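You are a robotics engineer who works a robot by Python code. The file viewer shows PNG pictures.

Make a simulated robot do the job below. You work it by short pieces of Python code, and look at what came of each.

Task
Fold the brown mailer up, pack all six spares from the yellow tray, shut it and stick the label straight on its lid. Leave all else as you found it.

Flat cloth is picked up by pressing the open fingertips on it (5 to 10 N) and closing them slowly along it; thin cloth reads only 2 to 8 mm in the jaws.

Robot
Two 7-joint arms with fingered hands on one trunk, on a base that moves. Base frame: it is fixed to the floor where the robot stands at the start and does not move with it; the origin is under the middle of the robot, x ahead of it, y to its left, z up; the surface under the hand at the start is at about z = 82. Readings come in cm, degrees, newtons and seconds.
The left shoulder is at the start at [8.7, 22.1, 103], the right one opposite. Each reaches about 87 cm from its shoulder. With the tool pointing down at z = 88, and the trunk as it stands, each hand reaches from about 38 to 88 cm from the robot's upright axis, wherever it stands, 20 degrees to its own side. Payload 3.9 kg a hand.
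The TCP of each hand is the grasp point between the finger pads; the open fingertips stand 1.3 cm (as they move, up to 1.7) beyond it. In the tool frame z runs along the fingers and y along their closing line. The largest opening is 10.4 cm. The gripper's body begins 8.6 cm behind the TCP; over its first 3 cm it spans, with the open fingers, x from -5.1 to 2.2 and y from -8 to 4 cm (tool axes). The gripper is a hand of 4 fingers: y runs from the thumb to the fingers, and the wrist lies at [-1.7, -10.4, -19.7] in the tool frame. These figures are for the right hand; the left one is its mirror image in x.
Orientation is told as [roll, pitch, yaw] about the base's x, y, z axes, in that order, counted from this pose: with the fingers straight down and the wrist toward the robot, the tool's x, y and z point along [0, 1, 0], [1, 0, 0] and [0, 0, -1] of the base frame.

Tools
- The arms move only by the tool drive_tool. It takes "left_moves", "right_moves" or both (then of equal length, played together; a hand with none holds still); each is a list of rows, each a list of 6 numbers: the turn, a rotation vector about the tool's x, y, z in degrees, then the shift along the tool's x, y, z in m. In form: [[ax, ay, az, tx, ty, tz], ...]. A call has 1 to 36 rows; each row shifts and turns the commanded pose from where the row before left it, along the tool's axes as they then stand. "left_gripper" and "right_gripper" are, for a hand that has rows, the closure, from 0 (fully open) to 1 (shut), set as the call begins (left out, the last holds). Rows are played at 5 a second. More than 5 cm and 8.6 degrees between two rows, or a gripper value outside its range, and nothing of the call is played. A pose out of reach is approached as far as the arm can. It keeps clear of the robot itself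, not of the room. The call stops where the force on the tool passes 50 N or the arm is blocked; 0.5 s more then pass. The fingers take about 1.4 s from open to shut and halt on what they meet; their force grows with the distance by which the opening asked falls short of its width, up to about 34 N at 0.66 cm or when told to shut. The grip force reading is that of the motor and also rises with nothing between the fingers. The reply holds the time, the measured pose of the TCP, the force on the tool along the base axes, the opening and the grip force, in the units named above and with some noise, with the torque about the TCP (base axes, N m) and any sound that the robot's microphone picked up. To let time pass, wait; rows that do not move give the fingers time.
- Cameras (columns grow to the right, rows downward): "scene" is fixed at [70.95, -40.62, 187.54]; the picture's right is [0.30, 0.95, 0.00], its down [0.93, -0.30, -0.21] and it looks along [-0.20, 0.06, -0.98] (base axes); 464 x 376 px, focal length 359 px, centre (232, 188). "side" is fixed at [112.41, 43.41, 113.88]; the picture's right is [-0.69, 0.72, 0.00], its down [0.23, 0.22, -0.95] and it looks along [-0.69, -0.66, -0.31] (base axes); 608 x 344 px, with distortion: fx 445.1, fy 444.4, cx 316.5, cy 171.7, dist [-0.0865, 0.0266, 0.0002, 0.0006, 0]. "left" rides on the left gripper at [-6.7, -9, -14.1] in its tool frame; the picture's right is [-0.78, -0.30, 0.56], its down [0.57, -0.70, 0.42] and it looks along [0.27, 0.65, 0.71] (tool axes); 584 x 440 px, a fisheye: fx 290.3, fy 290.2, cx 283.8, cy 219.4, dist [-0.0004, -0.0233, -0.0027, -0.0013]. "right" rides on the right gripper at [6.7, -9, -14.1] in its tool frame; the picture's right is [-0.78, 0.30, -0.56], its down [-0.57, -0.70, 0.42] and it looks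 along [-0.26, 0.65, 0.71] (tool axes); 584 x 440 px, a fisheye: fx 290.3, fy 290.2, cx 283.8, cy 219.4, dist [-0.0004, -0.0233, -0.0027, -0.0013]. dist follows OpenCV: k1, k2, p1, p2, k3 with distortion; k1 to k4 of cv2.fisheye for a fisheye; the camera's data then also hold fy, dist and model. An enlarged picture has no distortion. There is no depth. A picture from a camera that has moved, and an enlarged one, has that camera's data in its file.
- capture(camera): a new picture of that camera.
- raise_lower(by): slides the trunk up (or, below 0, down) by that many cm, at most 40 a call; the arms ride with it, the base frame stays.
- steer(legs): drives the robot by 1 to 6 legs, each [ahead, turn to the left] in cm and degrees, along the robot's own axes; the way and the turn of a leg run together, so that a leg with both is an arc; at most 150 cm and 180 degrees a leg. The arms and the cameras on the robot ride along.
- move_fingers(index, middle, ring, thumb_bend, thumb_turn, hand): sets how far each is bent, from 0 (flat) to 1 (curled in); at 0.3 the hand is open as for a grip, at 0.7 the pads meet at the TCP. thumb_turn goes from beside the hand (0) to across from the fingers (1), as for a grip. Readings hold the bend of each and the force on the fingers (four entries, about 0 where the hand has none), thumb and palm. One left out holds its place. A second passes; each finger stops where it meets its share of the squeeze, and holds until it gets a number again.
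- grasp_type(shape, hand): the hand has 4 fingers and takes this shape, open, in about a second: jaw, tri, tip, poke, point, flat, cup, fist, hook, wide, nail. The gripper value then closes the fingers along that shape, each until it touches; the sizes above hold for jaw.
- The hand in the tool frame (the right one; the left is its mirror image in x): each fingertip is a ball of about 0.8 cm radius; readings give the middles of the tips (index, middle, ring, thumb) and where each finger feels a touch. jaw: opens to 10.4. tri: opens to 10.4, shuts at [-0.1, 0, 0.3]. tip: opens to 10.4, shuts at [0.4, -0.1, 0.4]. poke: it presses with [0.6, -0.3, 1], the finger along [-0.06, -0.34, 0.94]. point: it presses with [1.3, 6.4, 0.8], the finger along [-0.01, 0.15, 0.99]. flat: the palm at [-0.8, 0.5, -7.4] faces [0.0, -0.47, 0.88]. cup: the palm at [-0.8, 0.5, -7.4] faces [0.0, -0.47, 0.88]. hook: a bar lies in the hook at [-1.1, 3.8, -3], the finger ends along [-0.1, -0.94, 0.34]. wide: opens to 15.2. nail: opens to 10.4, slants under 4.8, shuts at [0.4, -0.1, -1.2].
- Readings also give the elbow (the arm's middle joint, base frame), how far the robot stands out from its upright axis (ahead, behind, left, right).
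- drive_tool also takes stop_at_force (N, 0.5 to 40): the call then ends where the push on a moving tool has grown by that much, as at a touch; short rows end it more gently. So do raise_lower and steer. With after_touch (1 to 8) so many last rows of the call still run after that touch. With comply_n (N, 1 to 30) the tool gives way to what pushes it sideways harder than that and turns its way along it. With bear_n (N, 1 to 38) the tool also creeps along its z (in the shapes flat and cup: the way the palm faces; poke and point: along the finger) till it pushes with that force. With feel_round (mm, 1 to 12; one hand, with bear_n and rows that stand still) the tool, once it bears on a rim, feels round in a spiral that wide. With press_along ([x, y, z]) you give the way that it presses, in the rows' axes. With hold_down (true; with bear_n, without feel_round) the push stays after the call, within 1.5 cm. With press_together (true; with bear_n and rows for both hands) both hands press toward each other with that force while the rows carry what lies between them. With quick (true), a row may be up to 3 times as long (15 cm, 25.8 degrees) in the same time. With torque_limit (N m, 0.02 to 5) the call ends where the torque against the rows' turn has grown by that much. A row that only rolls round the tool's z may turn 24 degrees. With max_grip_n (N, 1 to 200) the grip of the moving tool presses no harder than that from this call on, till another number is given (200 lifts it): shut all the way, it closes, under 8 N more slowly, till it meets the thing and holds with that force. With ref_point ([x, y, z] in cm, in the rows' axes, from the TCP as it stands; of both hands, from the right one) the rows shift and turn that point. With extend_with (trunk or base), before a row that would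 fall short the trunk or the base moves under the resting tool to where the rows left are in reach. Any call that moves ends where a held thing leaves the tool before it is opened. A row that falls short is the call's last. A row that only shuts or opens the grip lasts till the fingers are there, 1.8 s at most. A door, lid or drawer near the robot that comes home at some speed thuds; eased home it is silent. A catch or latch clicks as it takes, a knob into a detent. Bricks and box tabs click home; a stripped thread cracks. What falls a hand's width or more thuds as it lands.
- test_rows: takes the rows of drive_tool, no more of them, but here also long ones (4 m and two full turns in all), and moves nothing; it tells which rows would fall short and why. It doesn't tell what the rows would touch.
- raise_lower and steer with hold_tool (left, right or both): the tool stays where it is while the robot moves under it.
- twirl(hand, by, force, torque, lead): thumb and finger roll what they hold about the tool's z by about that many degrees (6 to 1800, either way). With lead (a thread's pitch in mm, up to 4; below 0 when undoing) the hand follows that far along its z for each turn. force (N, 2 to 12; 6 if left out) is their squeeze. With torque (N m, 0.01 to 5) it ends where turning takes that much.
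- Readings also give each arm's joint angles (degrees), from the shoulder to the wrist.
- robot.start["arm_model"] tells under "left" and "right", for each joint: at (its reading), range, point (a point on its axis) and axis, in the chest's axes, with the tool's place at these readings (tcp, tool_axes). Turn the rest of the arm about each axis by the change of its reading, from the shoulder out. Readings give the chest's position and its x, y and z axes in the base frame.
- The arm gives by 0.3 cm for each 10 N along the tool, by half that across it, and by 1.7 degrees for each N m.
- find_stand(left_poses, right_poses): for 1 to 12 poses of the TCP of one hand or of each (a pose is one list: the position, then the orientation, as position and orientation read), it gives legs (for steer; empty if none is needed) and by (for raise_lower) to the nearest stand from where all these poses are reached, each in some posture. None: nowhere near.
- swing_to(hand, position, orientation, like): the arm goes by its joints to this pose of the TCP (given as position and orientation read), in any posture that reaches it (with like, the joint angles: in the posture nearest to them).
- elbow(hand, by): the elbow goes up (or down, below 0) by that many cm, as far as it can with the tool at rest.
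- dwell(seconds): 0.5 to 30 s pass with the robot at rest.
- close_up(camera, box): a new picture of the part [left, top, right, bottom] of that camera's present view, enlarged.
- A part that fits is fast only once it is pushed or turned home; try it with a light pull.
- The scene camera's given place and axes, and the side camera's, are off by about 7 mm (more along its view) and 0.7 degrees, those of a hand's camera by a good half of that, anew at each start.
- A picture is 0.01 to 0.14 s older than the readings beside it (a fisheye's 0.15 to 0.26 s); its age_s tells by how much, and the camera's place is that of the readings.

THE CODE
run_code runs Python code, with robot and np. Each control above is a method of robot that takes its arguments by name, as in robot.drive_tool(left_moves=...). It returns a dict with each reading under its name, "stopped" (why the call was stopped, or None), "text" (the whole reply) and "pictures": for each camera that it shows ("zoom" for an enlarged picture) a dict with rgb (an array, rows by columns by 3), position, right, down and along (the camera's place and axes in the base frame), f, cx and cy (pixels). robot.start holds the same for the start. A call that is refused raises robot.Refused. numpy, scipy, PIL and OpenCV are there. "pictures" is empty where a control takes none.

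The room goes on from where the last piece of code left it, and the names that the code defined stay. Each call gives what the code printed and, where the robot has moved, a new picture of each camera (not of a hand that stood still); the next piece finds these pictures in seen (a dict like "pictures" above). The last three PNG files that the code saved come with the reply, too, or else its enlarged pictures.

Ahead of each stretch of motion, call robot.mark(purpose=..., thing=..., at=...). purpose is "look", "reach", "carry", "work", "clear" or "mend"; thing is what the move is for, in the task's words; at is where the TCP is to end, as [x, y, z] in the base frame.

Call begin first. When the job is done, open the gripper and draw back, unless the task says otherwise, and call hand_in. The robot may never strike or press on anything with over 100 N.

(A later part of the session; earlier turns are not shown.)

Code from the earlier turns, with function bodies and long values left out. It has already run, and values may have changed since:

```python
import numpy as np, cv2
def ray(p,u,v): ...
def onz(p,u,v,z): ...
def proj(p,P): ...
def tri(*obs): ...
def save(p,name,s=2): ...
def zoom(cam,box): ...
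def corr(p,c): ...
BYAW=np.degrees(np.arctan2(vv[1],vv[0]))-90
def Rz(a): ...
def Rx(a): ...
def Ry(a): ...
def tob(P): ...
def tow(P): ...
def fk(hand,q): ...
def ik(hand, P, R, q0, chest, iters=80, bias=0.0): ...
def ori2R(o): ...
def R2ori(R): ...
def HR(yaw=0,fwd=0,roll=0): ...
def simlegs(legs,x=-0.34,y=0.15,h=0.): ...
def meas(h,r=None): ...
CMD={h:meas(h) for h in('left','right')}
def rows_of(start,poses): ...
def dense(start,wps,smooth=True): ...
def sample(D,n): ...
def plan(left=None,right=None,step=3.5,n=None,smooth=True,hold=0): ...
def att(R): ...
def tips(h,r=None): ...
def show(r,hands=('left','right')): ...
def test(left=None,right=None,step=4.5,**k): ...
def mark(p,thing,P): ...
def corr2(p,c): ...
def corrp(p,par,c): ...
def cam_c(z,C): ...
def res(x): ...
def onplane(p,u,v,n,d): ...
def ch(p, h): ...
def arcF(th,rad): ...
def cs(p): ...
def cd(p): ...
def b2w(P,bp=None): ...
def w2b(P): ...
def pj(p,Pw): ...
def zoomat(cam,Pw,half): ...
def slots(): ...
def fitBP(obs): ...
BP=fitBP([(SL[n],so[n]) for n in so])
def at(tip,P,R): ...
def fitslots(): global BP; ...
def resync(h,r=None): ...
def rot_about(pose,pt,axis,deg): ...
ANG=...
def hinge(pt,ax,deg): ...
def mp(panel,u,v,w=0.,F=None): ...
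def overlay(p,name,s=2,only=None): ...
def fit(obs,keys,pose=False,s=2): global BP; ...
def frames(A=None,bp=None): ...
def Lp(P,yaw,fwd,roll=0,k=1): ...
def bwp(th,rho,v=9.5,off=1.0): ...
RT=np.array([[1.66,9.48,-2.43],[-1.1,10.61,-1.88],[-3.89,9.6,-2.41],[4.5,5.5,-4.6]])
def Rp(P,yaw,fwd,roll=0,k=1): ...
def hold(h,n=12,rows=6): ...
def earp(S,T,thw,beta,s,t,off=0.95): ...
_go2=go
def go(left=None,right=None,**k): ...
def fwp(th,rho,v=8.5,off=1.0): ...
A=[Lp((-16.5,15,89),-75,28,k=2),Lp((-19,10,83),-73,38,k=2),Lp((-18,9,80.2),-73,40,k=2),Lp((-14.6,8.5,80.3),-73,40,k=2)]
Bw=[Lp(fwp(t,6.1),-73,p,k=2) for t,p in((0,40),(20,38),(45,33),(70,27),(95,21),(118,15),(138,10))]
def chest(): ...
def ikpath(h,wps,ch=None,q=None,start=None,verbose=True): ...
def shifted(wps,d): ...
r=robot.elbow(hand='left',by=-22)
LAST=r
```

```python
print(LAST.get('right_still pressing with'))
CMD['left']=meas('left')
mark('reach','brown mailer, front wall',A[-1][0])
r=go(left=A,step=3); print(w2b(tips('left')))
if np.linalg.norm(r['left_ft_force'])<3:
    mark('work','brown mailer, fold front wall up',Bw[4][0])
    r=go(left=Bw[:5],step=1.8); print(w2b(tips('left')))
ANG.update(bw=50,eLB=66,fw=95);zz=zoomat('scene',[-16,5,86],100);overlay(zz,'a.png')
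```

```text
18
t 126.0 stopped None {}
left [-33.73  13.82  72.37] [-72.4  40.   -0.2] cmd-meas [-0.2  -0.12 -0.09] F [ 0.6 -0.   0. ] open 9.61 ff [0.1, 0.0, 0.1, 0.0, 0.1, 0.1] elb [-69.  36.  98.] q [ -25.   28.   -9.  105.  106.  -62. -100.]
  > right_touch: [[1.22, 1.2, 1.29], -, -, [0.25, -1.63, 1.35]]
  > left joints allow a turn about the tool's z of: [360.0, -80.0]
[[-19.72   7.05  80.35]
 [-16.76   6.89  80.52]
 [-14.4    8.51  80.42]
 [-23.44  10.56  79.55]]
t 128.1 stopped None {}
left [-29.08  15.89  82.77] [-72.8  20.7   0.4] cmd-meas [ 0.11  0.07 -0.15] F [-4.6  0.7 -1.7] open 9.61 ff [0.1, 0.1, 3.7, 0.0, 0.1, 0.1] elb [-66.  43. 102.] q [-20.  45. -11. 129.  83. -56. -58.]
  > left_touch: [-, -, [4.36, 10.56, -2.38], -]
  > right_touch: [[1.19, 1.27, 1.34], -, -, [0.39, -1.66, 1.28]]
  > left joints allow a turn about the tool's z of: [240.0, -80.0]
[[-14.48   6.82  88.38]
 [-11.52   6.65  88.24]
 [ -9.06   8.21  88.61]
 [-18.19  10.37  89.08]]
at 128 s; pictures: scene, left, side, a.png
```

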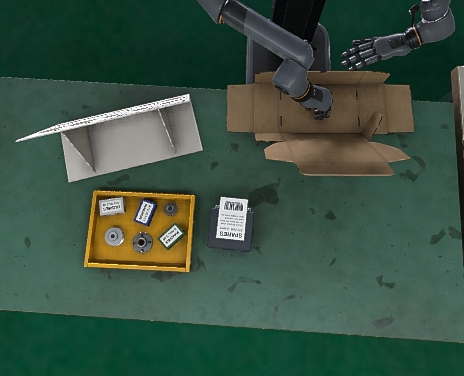

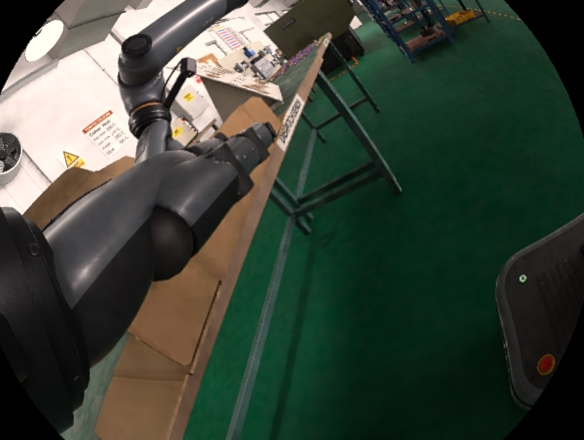

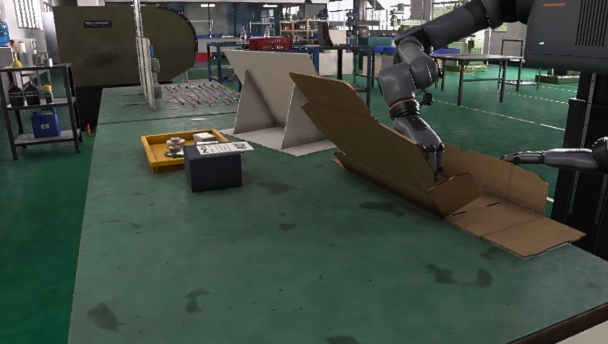

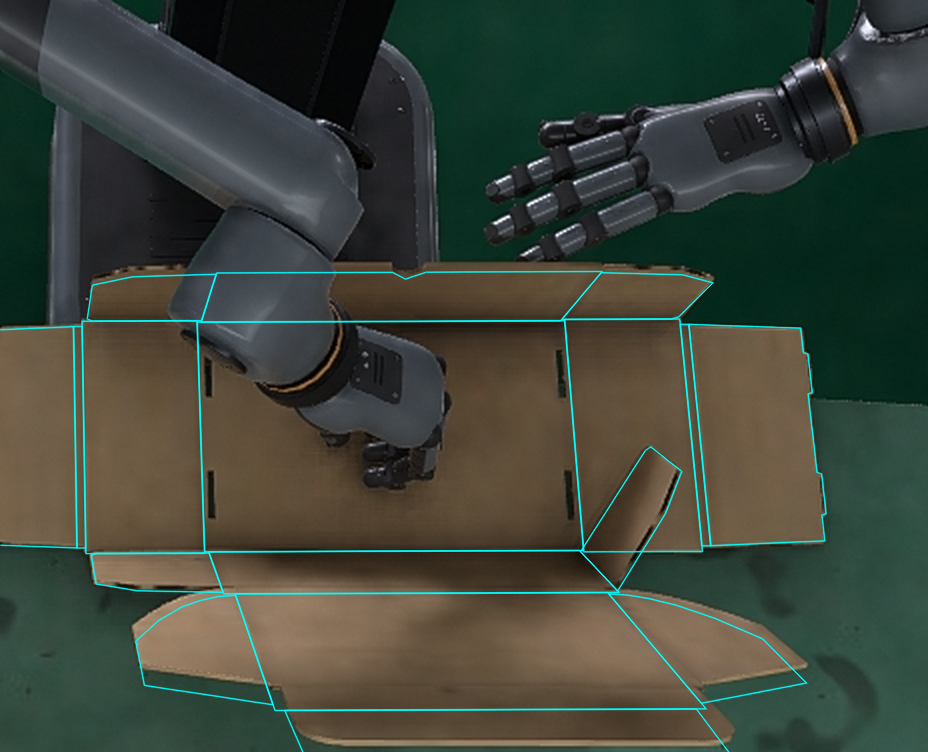

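```python
mark('work','brown mailer, over-fold front wall',Bw[-1][0])
r=go(left=Bw[5:6]+[Lp(fwp(141,6.1),-73,10,k=2)],step=1.5,hold=2); print(w2b(tips('left')))
ANG.update(bw=52,fw=138);zz=zoomat('scene',[-16,5,86],100);overlay(zz,'a.png',only=['fw','eLF','eRF','base'])
mark('clear','brown mailer, front wall',Lp(fwp(55,6.1),-73,22,k=2)[0])
r=go(left=[Lp(fwp(t,6.1),-73,p,k=2) for t,p in((118,13),(95,16),(75,18),(55,20))],step=1.8,hold=2)
ANG.update(fw=70);zz=zoomat('scene',[-16,5,86],100);overlay(zz,'b.png',only=['fw','eLF','eRF','base'])
```

```text
t 130.0 stopped None {}
left [-24.54  16.78  83.  ] [-72.8  10.6   0.6] cmd-meas [-0.14  0.13 -0.27] F [-2.6 -2.1  1. ] open 9.61 ff [0.0, 0.1, 2.9, 0.0, 0.0, 0.0] elb [-60.  44. 101.] q [ -8.  47. -16. 126.  73. -60. -45.]
  > left_mean force: [-2.78, 0.25, 1.55]
  > left_touch: [-, -, [4.33, 9.97, -2.22], -]
  > right_mean force: [2.56, -0.93, 18.03]
  > right_touch: [[1.19, 1.32, 1.31], -, -, [0.4, -1.55, 1.31]]
  > left joints allow a turn about the tool's z of: [230.0, -100.0]
[[ -9.69   6.83  87.1 ]
 [ -6.75   6.7   86.8 ]
 [ -4.35   8.17  87.44]
 [-13.35  10.19  88.56]]
t 131.9 stopped None {}
left [-32.59  16.03  81.01] [-72.2  20.   -0.1] cmd-meas [-0.26 -0.02  0.02] F [-0.3  0.1  0. ] open 9.61 ff [0.0, 0.0, 0.0, 0.0, 0.1, 0.0] elb [-69.  44. 103.] q [-27.  46. -12. 132.  81. -52. -60.]
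  > left_mean force: [0.29, 0.36, -0.1]
  > right_mean force: [2.0, -0.49, 18.55]
  > right_touch: [[1.26, 1.25, 1.32], -, -, [0.37, -1.56, 1.31]]
  > left joints allow a turn about the tool's z of: [240.0, -70.0]
at 132 s; pictures: scene, left, side, a.png, b.png
```

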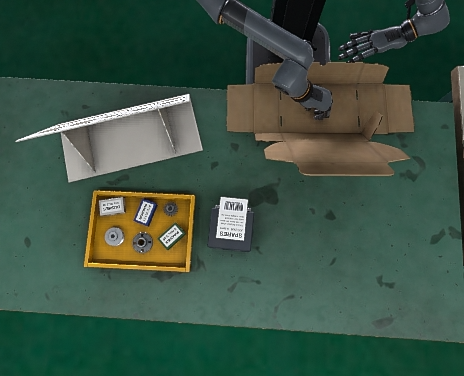

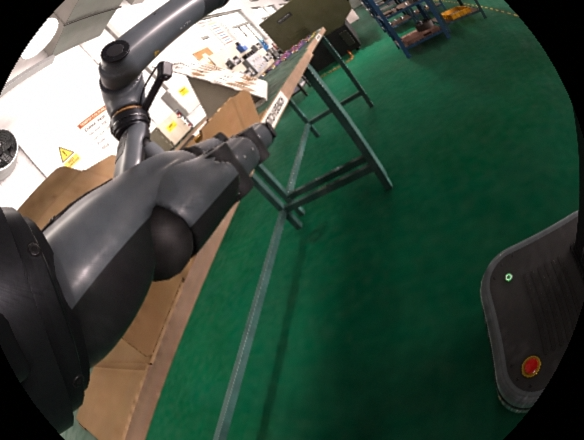

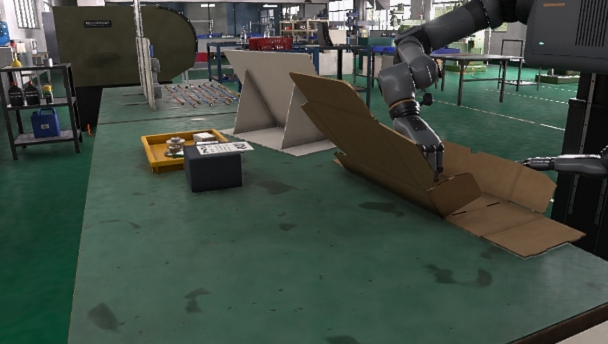

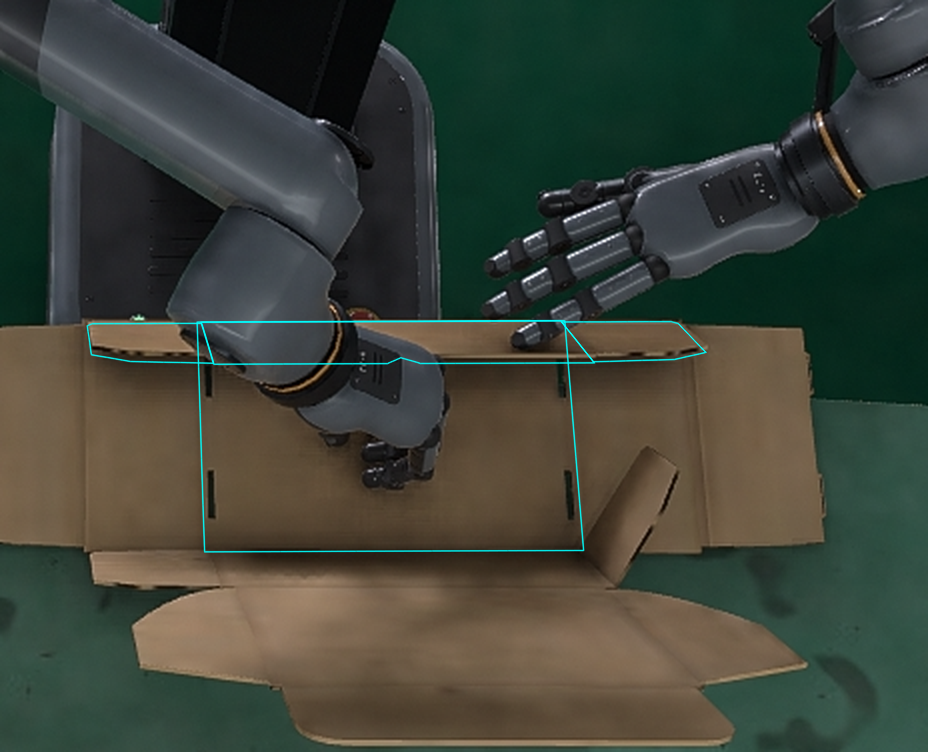

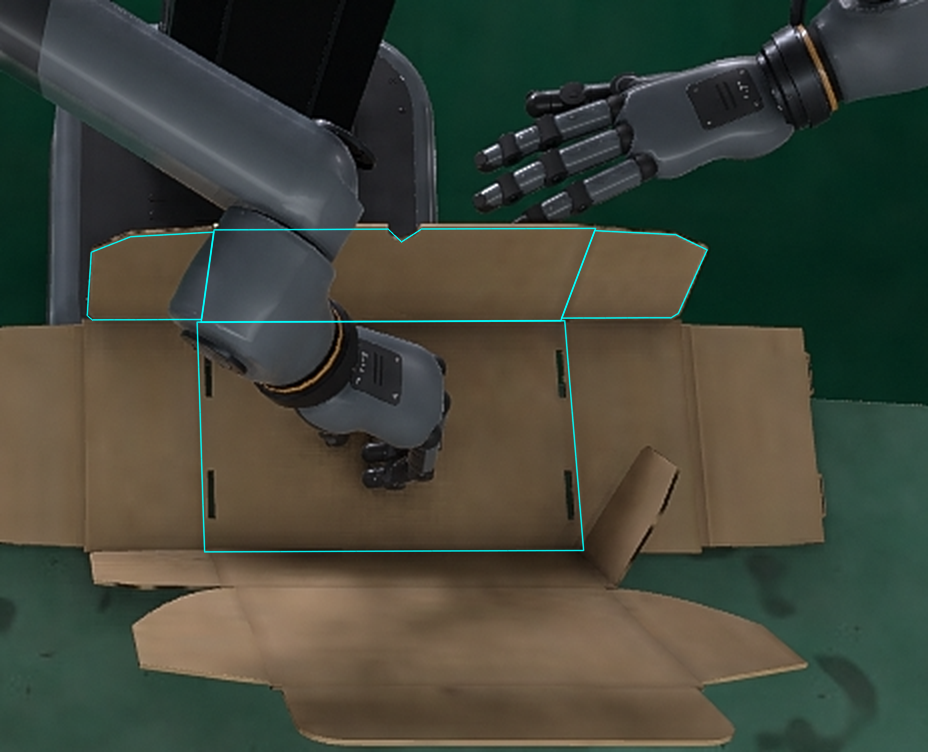

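```python
ANG.update(fw=67,bw=52)
LT=np.array(LAST['left_fingertips']);print(LT)
def earpose(h,T,thw,beta,s,t,yaw,fwd,ks=(0,1,2)):
    S=1 if h=='left' else -1; TT=LT if h=='left' else RT; R=HR(yaw+BP[2],fwd)
    c=earp(S,T,thw,beta,s,t,0); o=earp(S,T,thw,beta,s,t,1)-c; e=earp(S,T,thw,beta,s+1,t,0)-c
    rel=(TT[list(ks)]-TT[ks[0]])@R.T@Rz(BP[2])
    lead=max(-r@o for r in rel if s+r@e<8.3)
    return at(TT[ks[0]],b2w(c+o*(0.95+lead)),R)
E=[earpose('left',-1,w,b,s,4.8,y,3) for w,b,s,y in((67,-12,4.3,-48),(72,12,4.4,-46),(72,38,4.8,-45),(70,64,5.3,-45),(67,90,5.6,-45),(63,110,5.8,-45),(60,126,6,-45))]
pre=[Lp((-17,11,88.5),-62,12,k=0)]
for P,R in pre+E: print(w2b(P+LT@R.T).round(1).tolist())
mark('work','brown mailer, fold left front ear in',E[-1][0])
r=go(left=pre+E,step=1.8,hold=2)
ANG.update(fw=62,eLF=126);zz=zoomat('scene',[-18,12,86],60);overlay(zz,'a.png',only=['fw','eLF','base'])
```

```text
[[-1.66  9.53 -2.41]
 [ 1.12 10.42 -1.9 ]
 [ 3.92  9.7  -2.33]
 [-4.2   5.61 -4.65]]
[[-17.0, 11.0, 88.5], [-14.1, 11.4, 88.2], [-12.0, 13.5, 88.5], [-21.3, 13.6, 89.9]]
[[-16.1, 15.6, 84.1], [-13.5, 16.8, 83.7], [-11.9, 19.2, 84.0], [-20.7, 16.9, 86.1]]
[[-11.9, 17.5, 86.1], [-9.2, 18.8, 85.6], [-7.7, 21.2, 86.0], [-16.5, 18.6, 88.1]]
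[[-8.6, 17.6, 87.1], [-6.0, 18.9, 86.7], [-4.6, 21.4, 87.1], [-13.3, 18.6, 89.2]]
[[-6.0, 15.7, 88.1], [-3.4, 17.1, 87.7], [-2.0, 19.6, 88.1], [-10.7, 16.8, 90.2]]
[[-5.2, 13.5, 88.8], [-2.6, 14.8, 88.3], [-1.1, 17.3, 88.7], [-9.8, 14.6, 90.8]]
[[-5.5, 11.5, 89.0], [-2.9, 12.8, 88.6], [-1.4, 15.3, 89.0], [-10.2, 12.5, 91.1]]
[[-6.2, 9.8, 89.0], [-3.6, 11.1, 88.6], [-2.1, 13.6, 88.9], [-10.8, 10.9, 91.0]]
t 136.8 stopped None {}
left [-25.56  18.35  86.1 ] [-44.4   2.9   0. ] cmd-meas [-0.06  0.17  0.01] F [0.5 0.2 0.3] open 0.01 ff [0.6, 0.1, 0.0, 0.0, 0.1, 0.0] elb [-64.  42. 100.] q [-16.  42. -17. 138.  39. -64.  -7.]
  > left_mean force: [0.34, 0.6, -0.31]
  > left_touch: [[-2.33, 9.79, -2.46], -, -, -]
  > right_mean force: [1.38, -0.6, 18.74]
  > right_touch: [[1.23, 1.15, 1.37], -, -, [0.4, -1.69, 1.33]]
  > left joints allow a turn about the tool's z of: [220.0, -100.0]
at 137 s; pictures: scene, left, side, a.png
```

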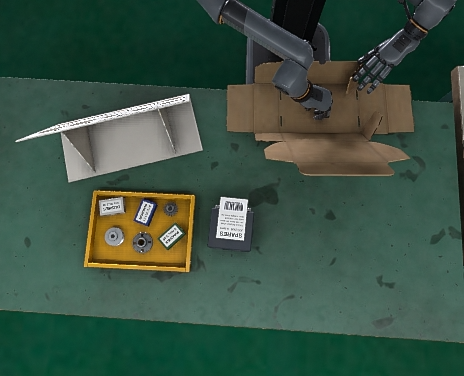

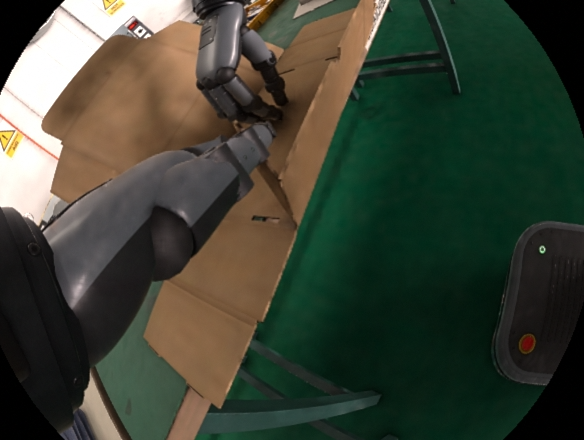

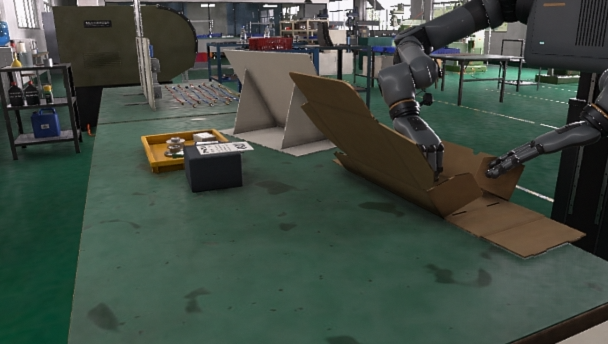

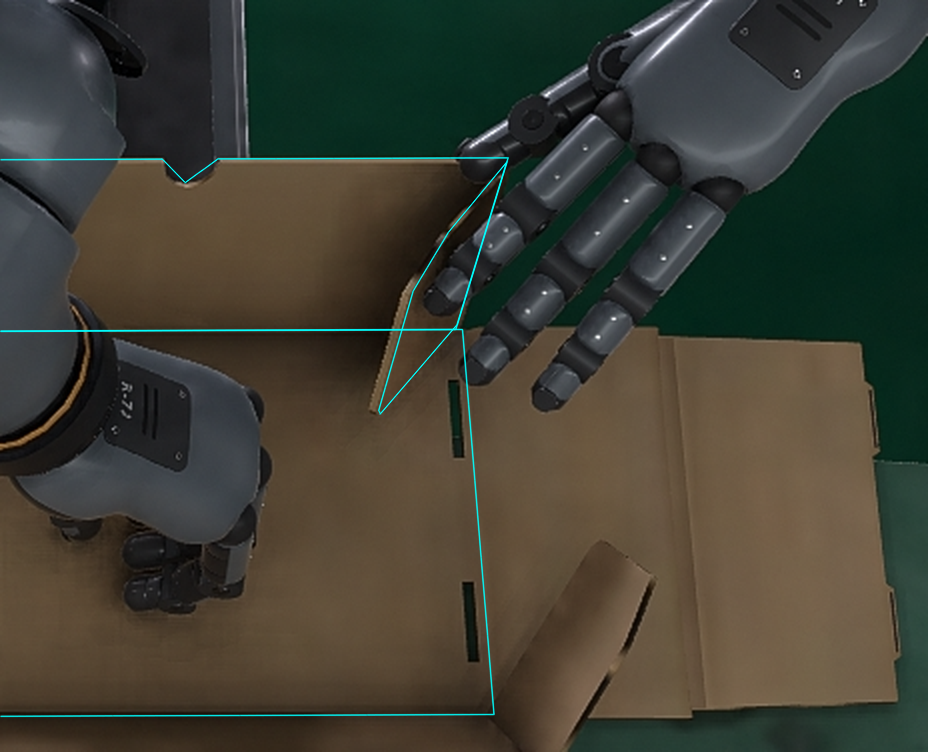

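```python
def sidepose(h,th,rho,u,yaw,fwd,ks=(1,0,2),off=1.0):
    S=1 if h=='left' else -1; TT=LT if h=='left' else RT; R=HR(yaw+BP[2],fwd); t=np.radians(th)
    d=np.array([0,S*np.cos(t),np.sin(t)]);o=np.array([0,S*np.sin(t),-np.cos(t)]);c=np.array([u,S*12.85,82.15])+rho*d
    rel=(TT[list(ks)]-TT[ks[0]])@R.T@Rz(BP[2])
    lead=max(-r@o for r in rel if abs(u+r[0])<8.3 and rho+r@d<16.8)
    return at(TT[ks[0]],b2w(c+o*(off+lead)),R)
A=[Lp((-3,15.5,88.6),-45,3),Lp((-6,21.5,88),-44,10),Lp((-11,24,85.5),-42,28),Lp((-11.5,24.5,80.6),-40,39),Lp((-6.4,24.8,80.3),-40,40)]
Sx=[sidepose('left',th,rho,u,y,p) for th,rho,u,y,p in((2,12,-6.4,-40,40),(14,12.3,-5.8,-42,38),(30,12.6,-4,-50,34),(50,13,-2.5,-62,28),(72,13,-1.5,-74,22),(91,13,-1,-82,18))]
for P,R in A+Sx: print(w2b(P+LT@R.T).round(1).tolist())
test(left=A+Sx)
mark('reach','brown mailer, left side wall',A[-1][0])
r=go(left=A,step=2.6)
```

```text
[[-5.6, 14.2, 89.1], [-3.0, 15.5, 88.6], [-1.5, 18.0, 89.0], [-10.3, 15.2, 91.1]]
[[-8.6, 20.2, 88.3], [-6.0, 21.5, 88.0], [-4.6, 24.1, 88.3], [-13.4, 21.3, 89.9]]
[[-13.6, 22.6, 85.5], [-11.0, 24.0, 85.5], [-9.7, 26.6, 85.5], [-18.7, 23.8, 85.7]]
[[-14.1, 23.0, 80.4], [-11.5, 24.5, 80.6], [-10.3, 27.2, 80.5], [-19.1, 23.9, 79.7]]
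[[-9.0, 23.3, 80.1], [-6.4, 24.8, 80.3], [-5.2, 27.5, 80.2], [-14.0, 24.2, 79.3]]
[[-9.0, 23.4, 81.4], [-6.4, 24.9, 81.6], [-5.2, 27.6, 81.4], [-14.0, 24.3, 80.6]]
[[-8.4, 23.6, 84.0], [-5.8, 25.0, 84.2], [-4.5, 27.7, 84.1], [-13.4, 24.7, 83.4]]
[[-6.8, 23.5, 87.1], [-4.0, 24.5, 87.2], [-2.4, 26.9, 87.2], [-11.6, 25.3, 86.8]]
[[-5.4, 21.8, 91.3], [-2.5, 22.2, 91.3], [-0.4, 24.3, 91.3], [-9.8, 24.6, 91.4]]
[[-4.5, 18.0, 94.3], [-1.5, 17.8, 94.2], [1.0, 19.4, 94.3], [-8.1, 21.6, 95.0]]
[[-3.9, 14.2, 95.4], [-1.0, 13.6, 95.2], [1.7, 14.8, 95.4], [-7.0, 18.3, 96.3]]
every row is in reach
left fingertips at the last pose, as now bent (base frame): [[33.7, 15.2, 95.6], [36.4, 13.9, 94.9], [39.3, 14.2, 95.5], [32.0, 20.1, 96.4]]
t 139.9 stopped None {}
left [-26.33  29.14  72.04] [-39.4  40.    0.1] cmd-meas [-0.06  0.03  0.11] F [1.2 0.3 0.6] open 9.61 ff [0.0, 0.0, 0.0, 0.1, 0.0, 0.0] elb [-71.  34.  97.] q [-28.  22.  10.  99. 111. -52. -98.]
  > right_touch: [[1.25, 1.29, 1.24], -, -, [0.38, -1.59, 1.27]]
  > left joints allow a turn about the tool's z of: [360.0, -40.0]
at 140 s; pictures: scene, left, side
```

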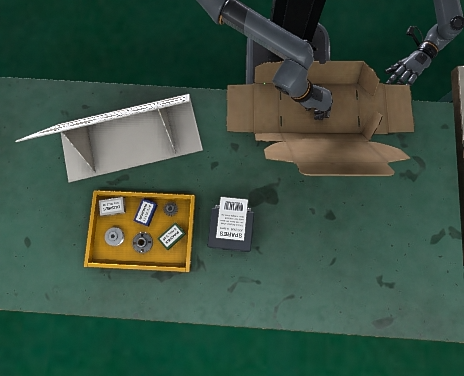

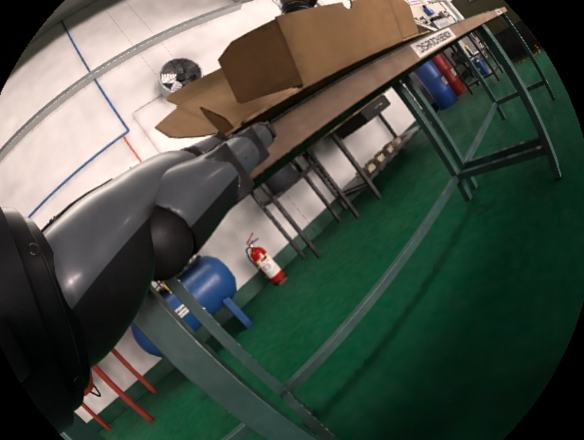

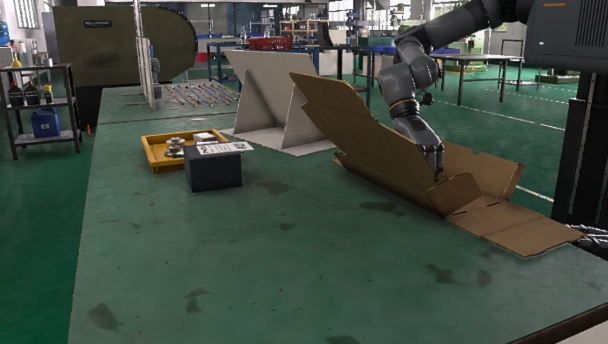

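```python
mark('work','brown mailer, raise left side wall',Sx[-1][0])
r=go(left=Sx,step=2.2,hold=2)
ANG.update(fw=65,eLF=90,eLB=90,oL=91);zz=zoomat('scene',[-12,10,88],75);overlay(zz,'a.png',only=['fw','base','oL','iL'])
n3=zoomat('side',[-10,12,90],120);overlay(n3,'b.png',only=['oL','iL'])
```

```text
t 143.5 stopped None {}
left [-17.32  23.58  90.15] [-81.2  18.3   0. ] cmd-meas [-0.11  0.11 -0.01] F [0.1 0.7 0.6] open 0.01 ff [0.0, 0.9, 0.1, 0.0, 0.0, 0.0] elb [-53.  46. 104.] q [  7.  52.  -6. 107. 102. -75. -62.]
  > left_mean force: [0.28, 0.88, 0.51]
  > left_touch: [-, [0.73, 11.65, -1.92], -, -]
  > right_mean force: [3.69, -1.08, 18.26]
  > right_touch: [[1.21, 1.2, 1.3], -, -, [0.4, -1.63, 1.27]]
  > left joints allow a turn about the tool's z of: [140.0, -150.0]
at 143 s; pictures: scene, left, side, a.png, b.png
```

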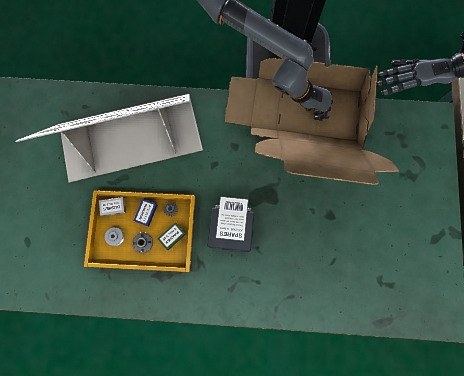

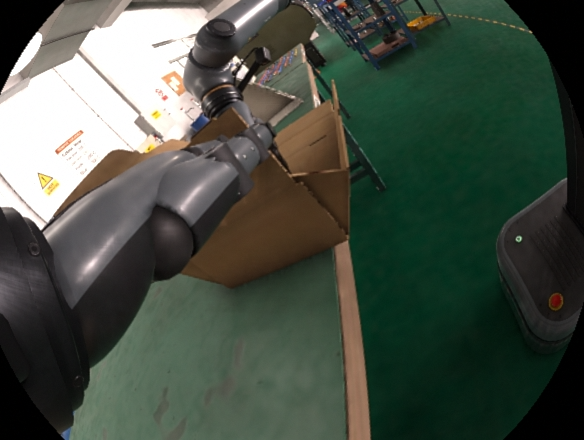

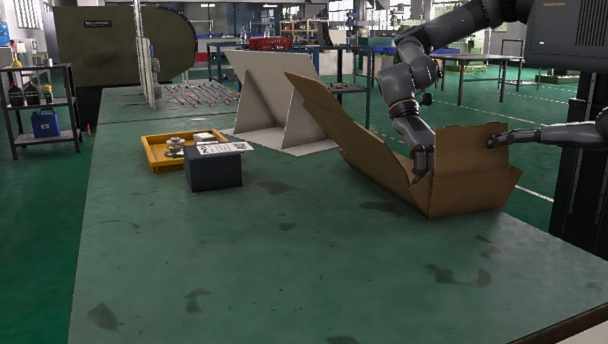

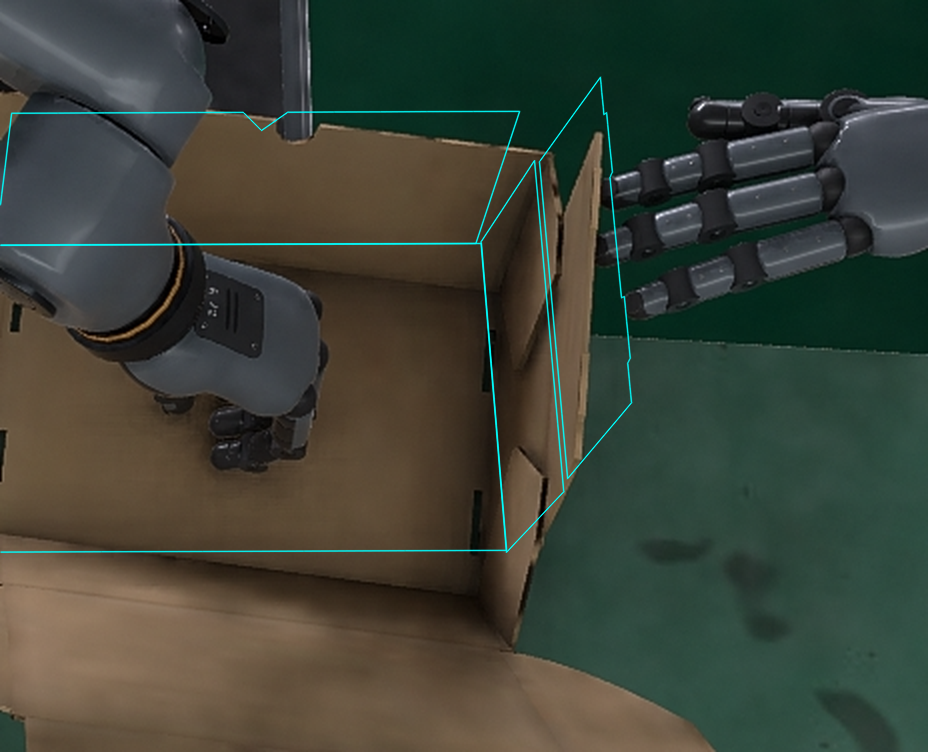

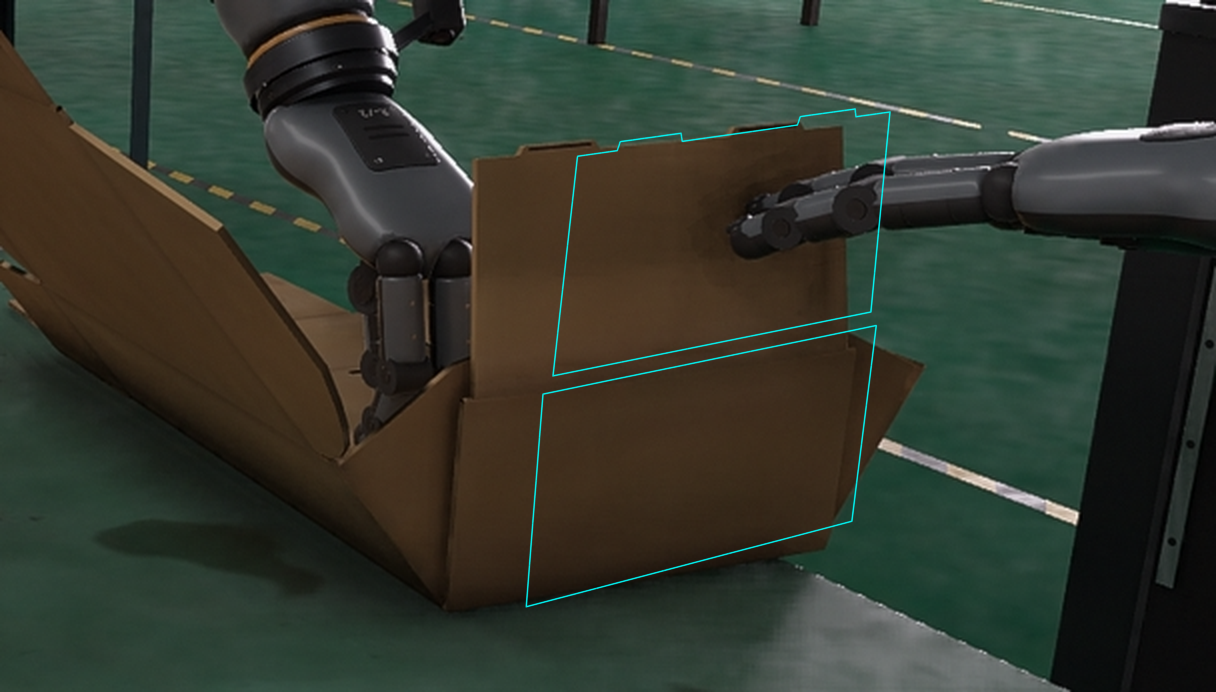

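```python
fit([(zz,488,361,'base',-4.48,12.24),(zz,476,523,'base',4.48,12.24),(zz,3,461,'base',4.48,-12.24),(n3,447,609,'base',8.48,12.85),(n3,474,159,'iL',7.85,29.27),(n3,843,128,'iL',-7.85,29.27),(n3,922,363,'fw',-16.33,12.57),(zz,552,153,'fw',-16.33,12.57),(zz,513,652,'bw',16.42,12.57),(n3,341,463,'bw',16.42,12.57)],['fw','bw','oL'],pose=True)
Lr=[sidepose('left',th,13,-1.5,y,p) for th,y,p in((70,-76,14),(48,-76,8),(36,-76,3))]
mark('clear','brown mailer, left side wall',Lr[-1][0])
for P,R in Lr: print(w2b(P+LT@R.T).round(1).tolist(),P+R@[1.7,-10.4,-19.7])
r=go(left=Lr,step=2.5,hold=2)
ANG.update(oL=45,eLF=70,eLB=70);zz=zoomat('scene',[-12,0,86],105);overlay(zz,'a.png')
n3=zoomat('side',[-10,12,90],130);overlay(n3,'b.png',only=['oL','iL'])
```

```text
{'fw': 59.9, 'bw': 51.8, 'oL': 94.4} [-12.87   1.06  -7.37] res [ 0.04  0.    0.07  0.01 -0.21  0.03  0.03 -0.08  0.14 -0.22 -0.02 -0.34  0.06 -0.02  0.06  0.04  0.18 -0.01 -0.22 -0.15]
[[-4.4, 18.5, 94.3], [-1.5, 18.2, 94.0], [1.0, 19.7, 94.3], [-8.0, 22.1, 95.5]] [-14.27  43.74 106.26]
[[-4.4, 22.6, 91.5], [-1.5, 22.3, 91.1], [1.0, 23.8, 91.4], [-7.9, 26.0, 93.1]] [-13.58  46.41 105.83]
[[-4.4, 24.3, 89.2], [-1.5, 24.1, 88.8], [1.0, 25.5, 89.2], [-7.9, 27.6, 91.3]] [-13.19  46.79 105.47]
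t 145.6 stopped None {}
left [-13.4   35.24  86.24] [-83.6   3.    0. ] cmd-meas [-0.16  0.02  0.1 ] F [-0.2 -0.3 -0.2] open 0.01 ff [0.0, 0.1, 0.0, 0.1, 0.1, 0.0] elb [-48.  46. 107.] q [ 18.  56. -13.  88.  96. -83. -72.]
  > left_mean force: [-0.3, 0.59, -0.05]
  > right_mean force: [3.73, -0.77, 18.01]
  > right_touch: [[1.19, 1.2, 1.29], -, -, [0.39, -1.69, 1.29]]
  > left joints allow a turn about the tool's z of: [120.0, -280.0]
at 146 s; pictures: scene, left, side, a.png, b.png
```

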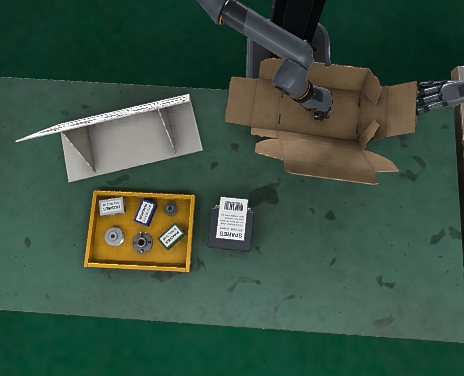

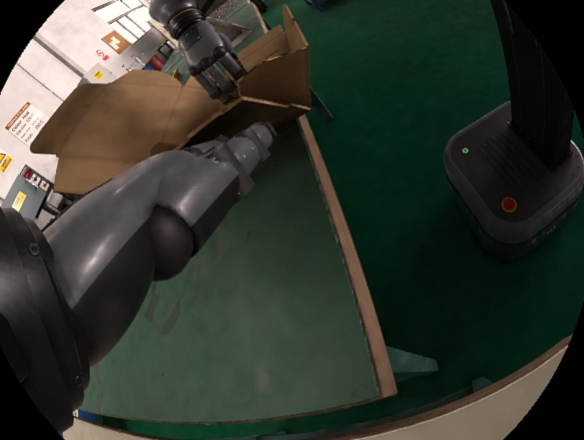

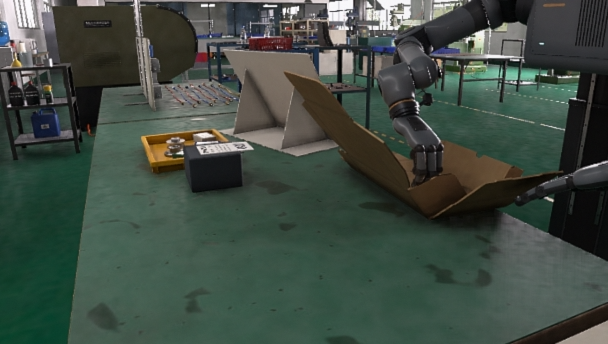

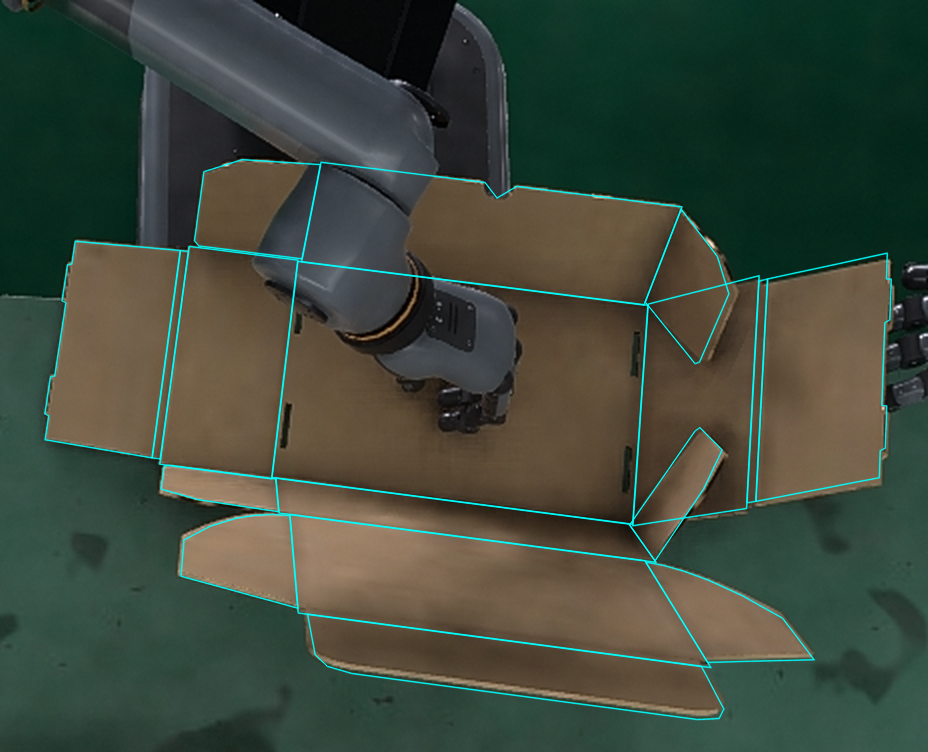

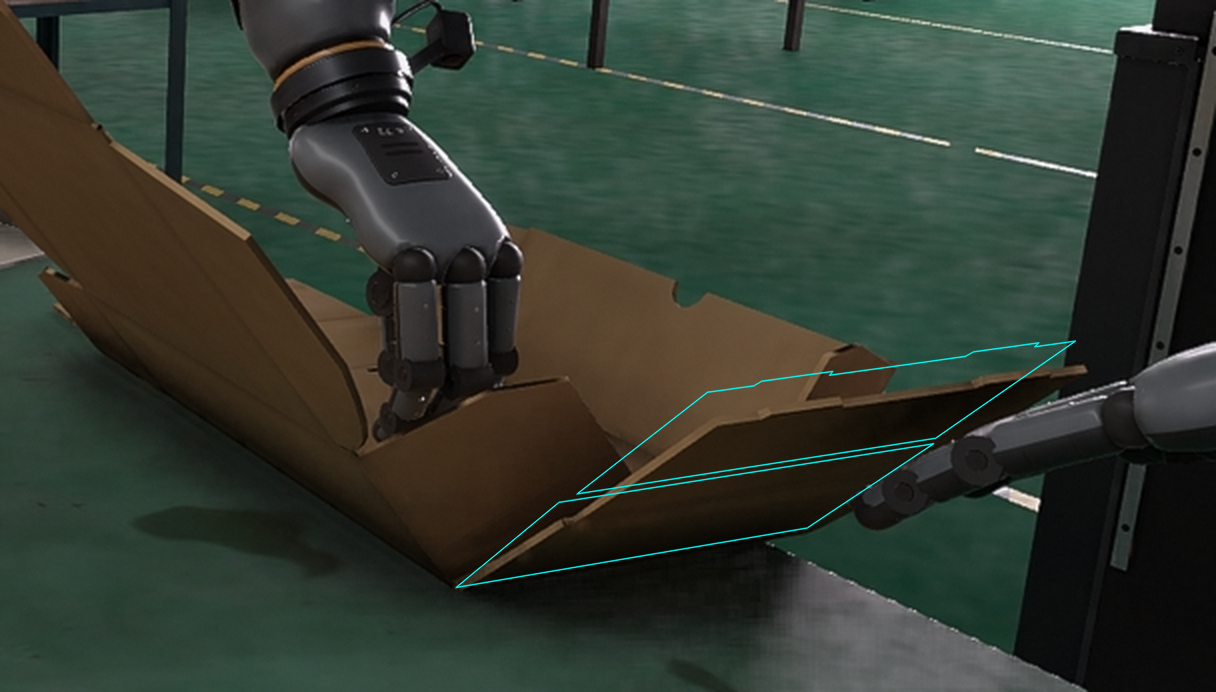

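```python
ANG.update(oL=41,eLF=66,eLB=68,fw=60,bw=52)
resync('right')
L=[Lp((-12,24.3,88.5),-62,3),Lp((-15,19,94),-45,0),Lp((-6,7,95),-25,-5),Lp((2,1.5,84.2),-15,-7)]
Rr=[(CMD['right'][0]+[0,-0.5,4],CMD['right'][1]),((-13,-8,97),HR(75,0)),((-14,-15,97),HR(68,0)),((-14,-16,96),HR(65,0))]
mark('reach','brown mailer, hold the base',L[-1][0])
r=go(left=L,right=Rr,step=3.3,rg=0.0)
r=robot.grasp_type(shape='flat',hand='right');LAST=r
def press(h,n,rows=6,to=None,keep=True):
    P,R=CMD[h]
    return go(**{h:to or [(P,R)]},n=rows,bear_n=n,hold_down=keep,press_along=[float(a) for a in R.T@[0,0,-1.]],check=False)
r=press('left',9,7,keep=False); print(w2b(tips('left')))
```

```text
left hand would fall short: row 7, 8, 9, 10, 11, 12, 13, 14 (row 7: joint 4, 5 at its end (1 is at the shoulder); short by 2.0 cm and 3.0 degrees; another posture of the arm reaches the last pose; with extend_with the robot looks for a place from which the rows are in reach)
left fingertips at the last pose, as now bent (base frame): [[34.0, -0.8, 84.8], [36.6, 0.7, 84.2], [37.8, 3.3, 84.8], [29.7, -0.3, 87.5]]
right fingertips at the last pose, as now bent (base frame): [[27.6, -14.1, 94.9], [29.0, -15.4, 94.8], [30.4, -16.7, 95.1], [26.5, -16.4, 95.0]]
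Traceback (most recent call last):
  File "code68", line 7, in <module>
    r=go(left=L,right=Rr,step=3.3,rg=0.0)
  File "code59", line 4, in go
    r=_go2(left=left,right=right,**k)
  File "code46", line 8, in go
    if 'short' in t: print(t); raise RuntimeError('would fall short')
                               ^^^^^^^^^^^^^^^^^^^^^^^^^^^^^^^^^^^^^^
RuntimeError: would fall short
at 146 s; pictures: scene, side
```

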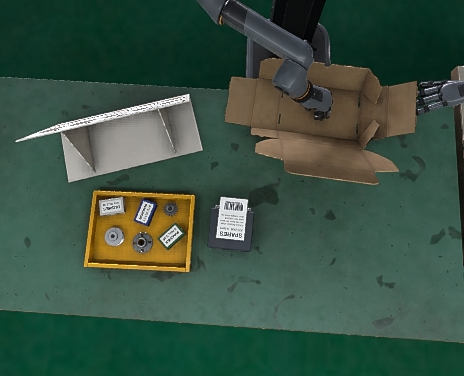

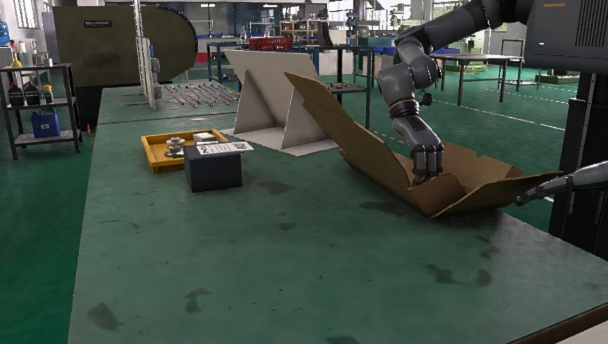

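```python
L=[Lp((-1.5,28,89.5),-76,3),Lp((0,27,96),-70,4),Lp((2,14,95),-45,2),Lp((2.5,4,90),-22,-4),Lp((2,1.5,84.2),-15,-7)]
mark('reach','brown mailer, hold the base',L[-1][0])
r=go(left=L,right=Rr,step=3.3,rg=0.0)
r=robot.grasp_type(shape='flat',hand='right');LAST=r
def press(h,n,rows=6,to=None,keep=True):
    P,R=CMD[h]
    return go(**{h:to or [(P,R)]},n=rows,bear_n=n,hold_down=keep,press_along=[float(a) for a in R.T@[0,0,-1.]],check=False)
r=press('left',9,7,keep=False); print(w2b(tips('left')))
```

```text
t 149.5 stopped None {}
left [-20.75   5.19  83.56] [-22.7  -7.2   0.1] cmd-meas [-0.15  0.08  0.02] F [-0.4 -1.4 -1.2] open 0.01 ff [0.1, 0.1, 0.1, 0.0, 0.0, 0.0] elb [-49.  37.  98.] q [ 16.  33. -51. 120.  13. -79.  41.]
right [-14.33 -16.09  95.28] [65.5 -0.5  0.1] cmd-meas [0.33 0.09 0.72] F [ 0.2 -0.2  1.5] open 9.54 ff [0.1, 0.1, 0.0, 0.0, 0.1, 0.0] elb [-45. -47. 119.] q [ 43.  75. -49. 119.  91. -52. -19.]
  > left joints allow a turn about the tool's z of: [230.0, -70.0]
  > right joints allow a turn about the tool's z of: [160.0, -170.0]
t 152.4 stopped None {}
left [-20.78   5.1   81.84] [-22.7  -6.    0. ] cmd-meas [0. 0. 0.] F [-2.3  0.2  5.5] open 0.01 ff [0.0, 5.2, 0.0, 0.1, 0.0, 0.0] elb [-50.  37.  98.] q [ 14.  33. -52. 118.  11. -75.  42.]
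  > left_mean force: [-0.58, 0.62, 2.22]
  > left_touch: [-, [1.14, 10.79, -1.63], -, -]
  > right_mean force: [0.03, -0.03, -0.09]
  > left joints allow a turn about the tool's z of: [180.0, -80.0]
[[ 0.55 -1.19 83.25]
 [ 2.45  1.14 82.76]
 [ 2.17  4.14 83.19]
 [-3.63 -2.66 85.88]]
at 152 s; pictures: scene, right, left, side
```

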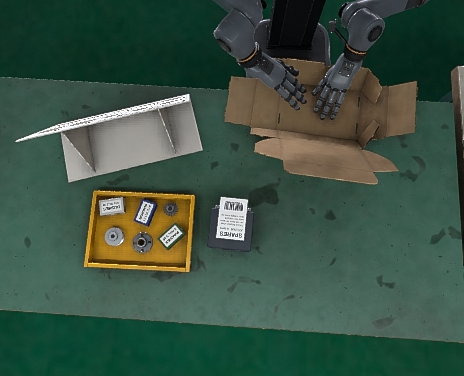

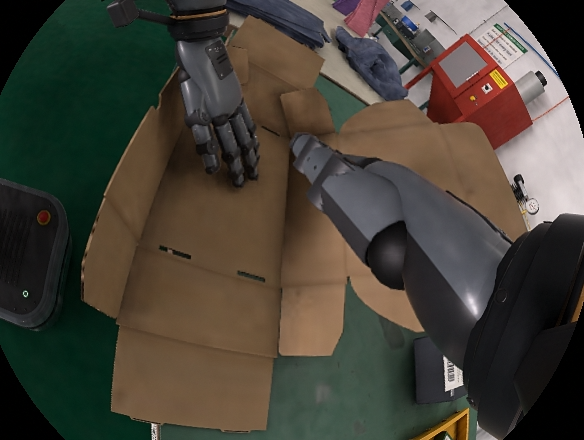

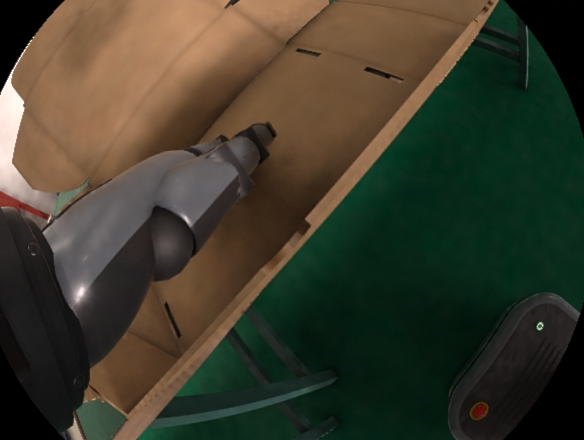

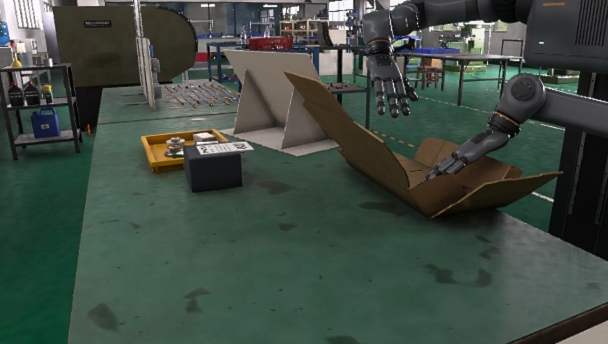

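```python
P,R=CMD['left']
mark('carry','brown mailer, slide clear of the guide stand',P+[-0.3,12,0])
r=press('left',13,14,to=[(P+[-0.3,12,0],Rz(2.5)@R)])
BP[1]+=9.5
try: fitslots()
except Exception as e: print(e)
print(w2b(tips('left')));zz=zoomat('scene',[-12,10,86],105);overlay(zz,'a.png')
```

```text
t 155.7 stopped None {}
left [-20.92  16.76  81.51] [-20.9  -4.    0.4] cmd-meas [0. 0. 0.] F [-0.6 -4.2 14. ] open 0.01 ff [0.0, 13.4, 0.1, 0.0, 0.1, 0.1] elb [-56.  44. 102.] q [  2.  48. -39. 126.  18. -64.  36.]
  > left_touch: [-, [1.14, 10.68, -1.55], -, -]
  > left joints allow a turn about the tool's z of: [220.0, -100.0]
BP [-13.2   12.7   -8.52] res 0.04
['RB', 'LF', 'LB']
[[ 1.03 -0.94 83.44]
 [ 2.55  1.62 82.76]
 [ 2.13  4.63 83.11]
 [-3.36 -2.53 85.73]]
at 156 s; pictures: scene, left, side, a.png
```

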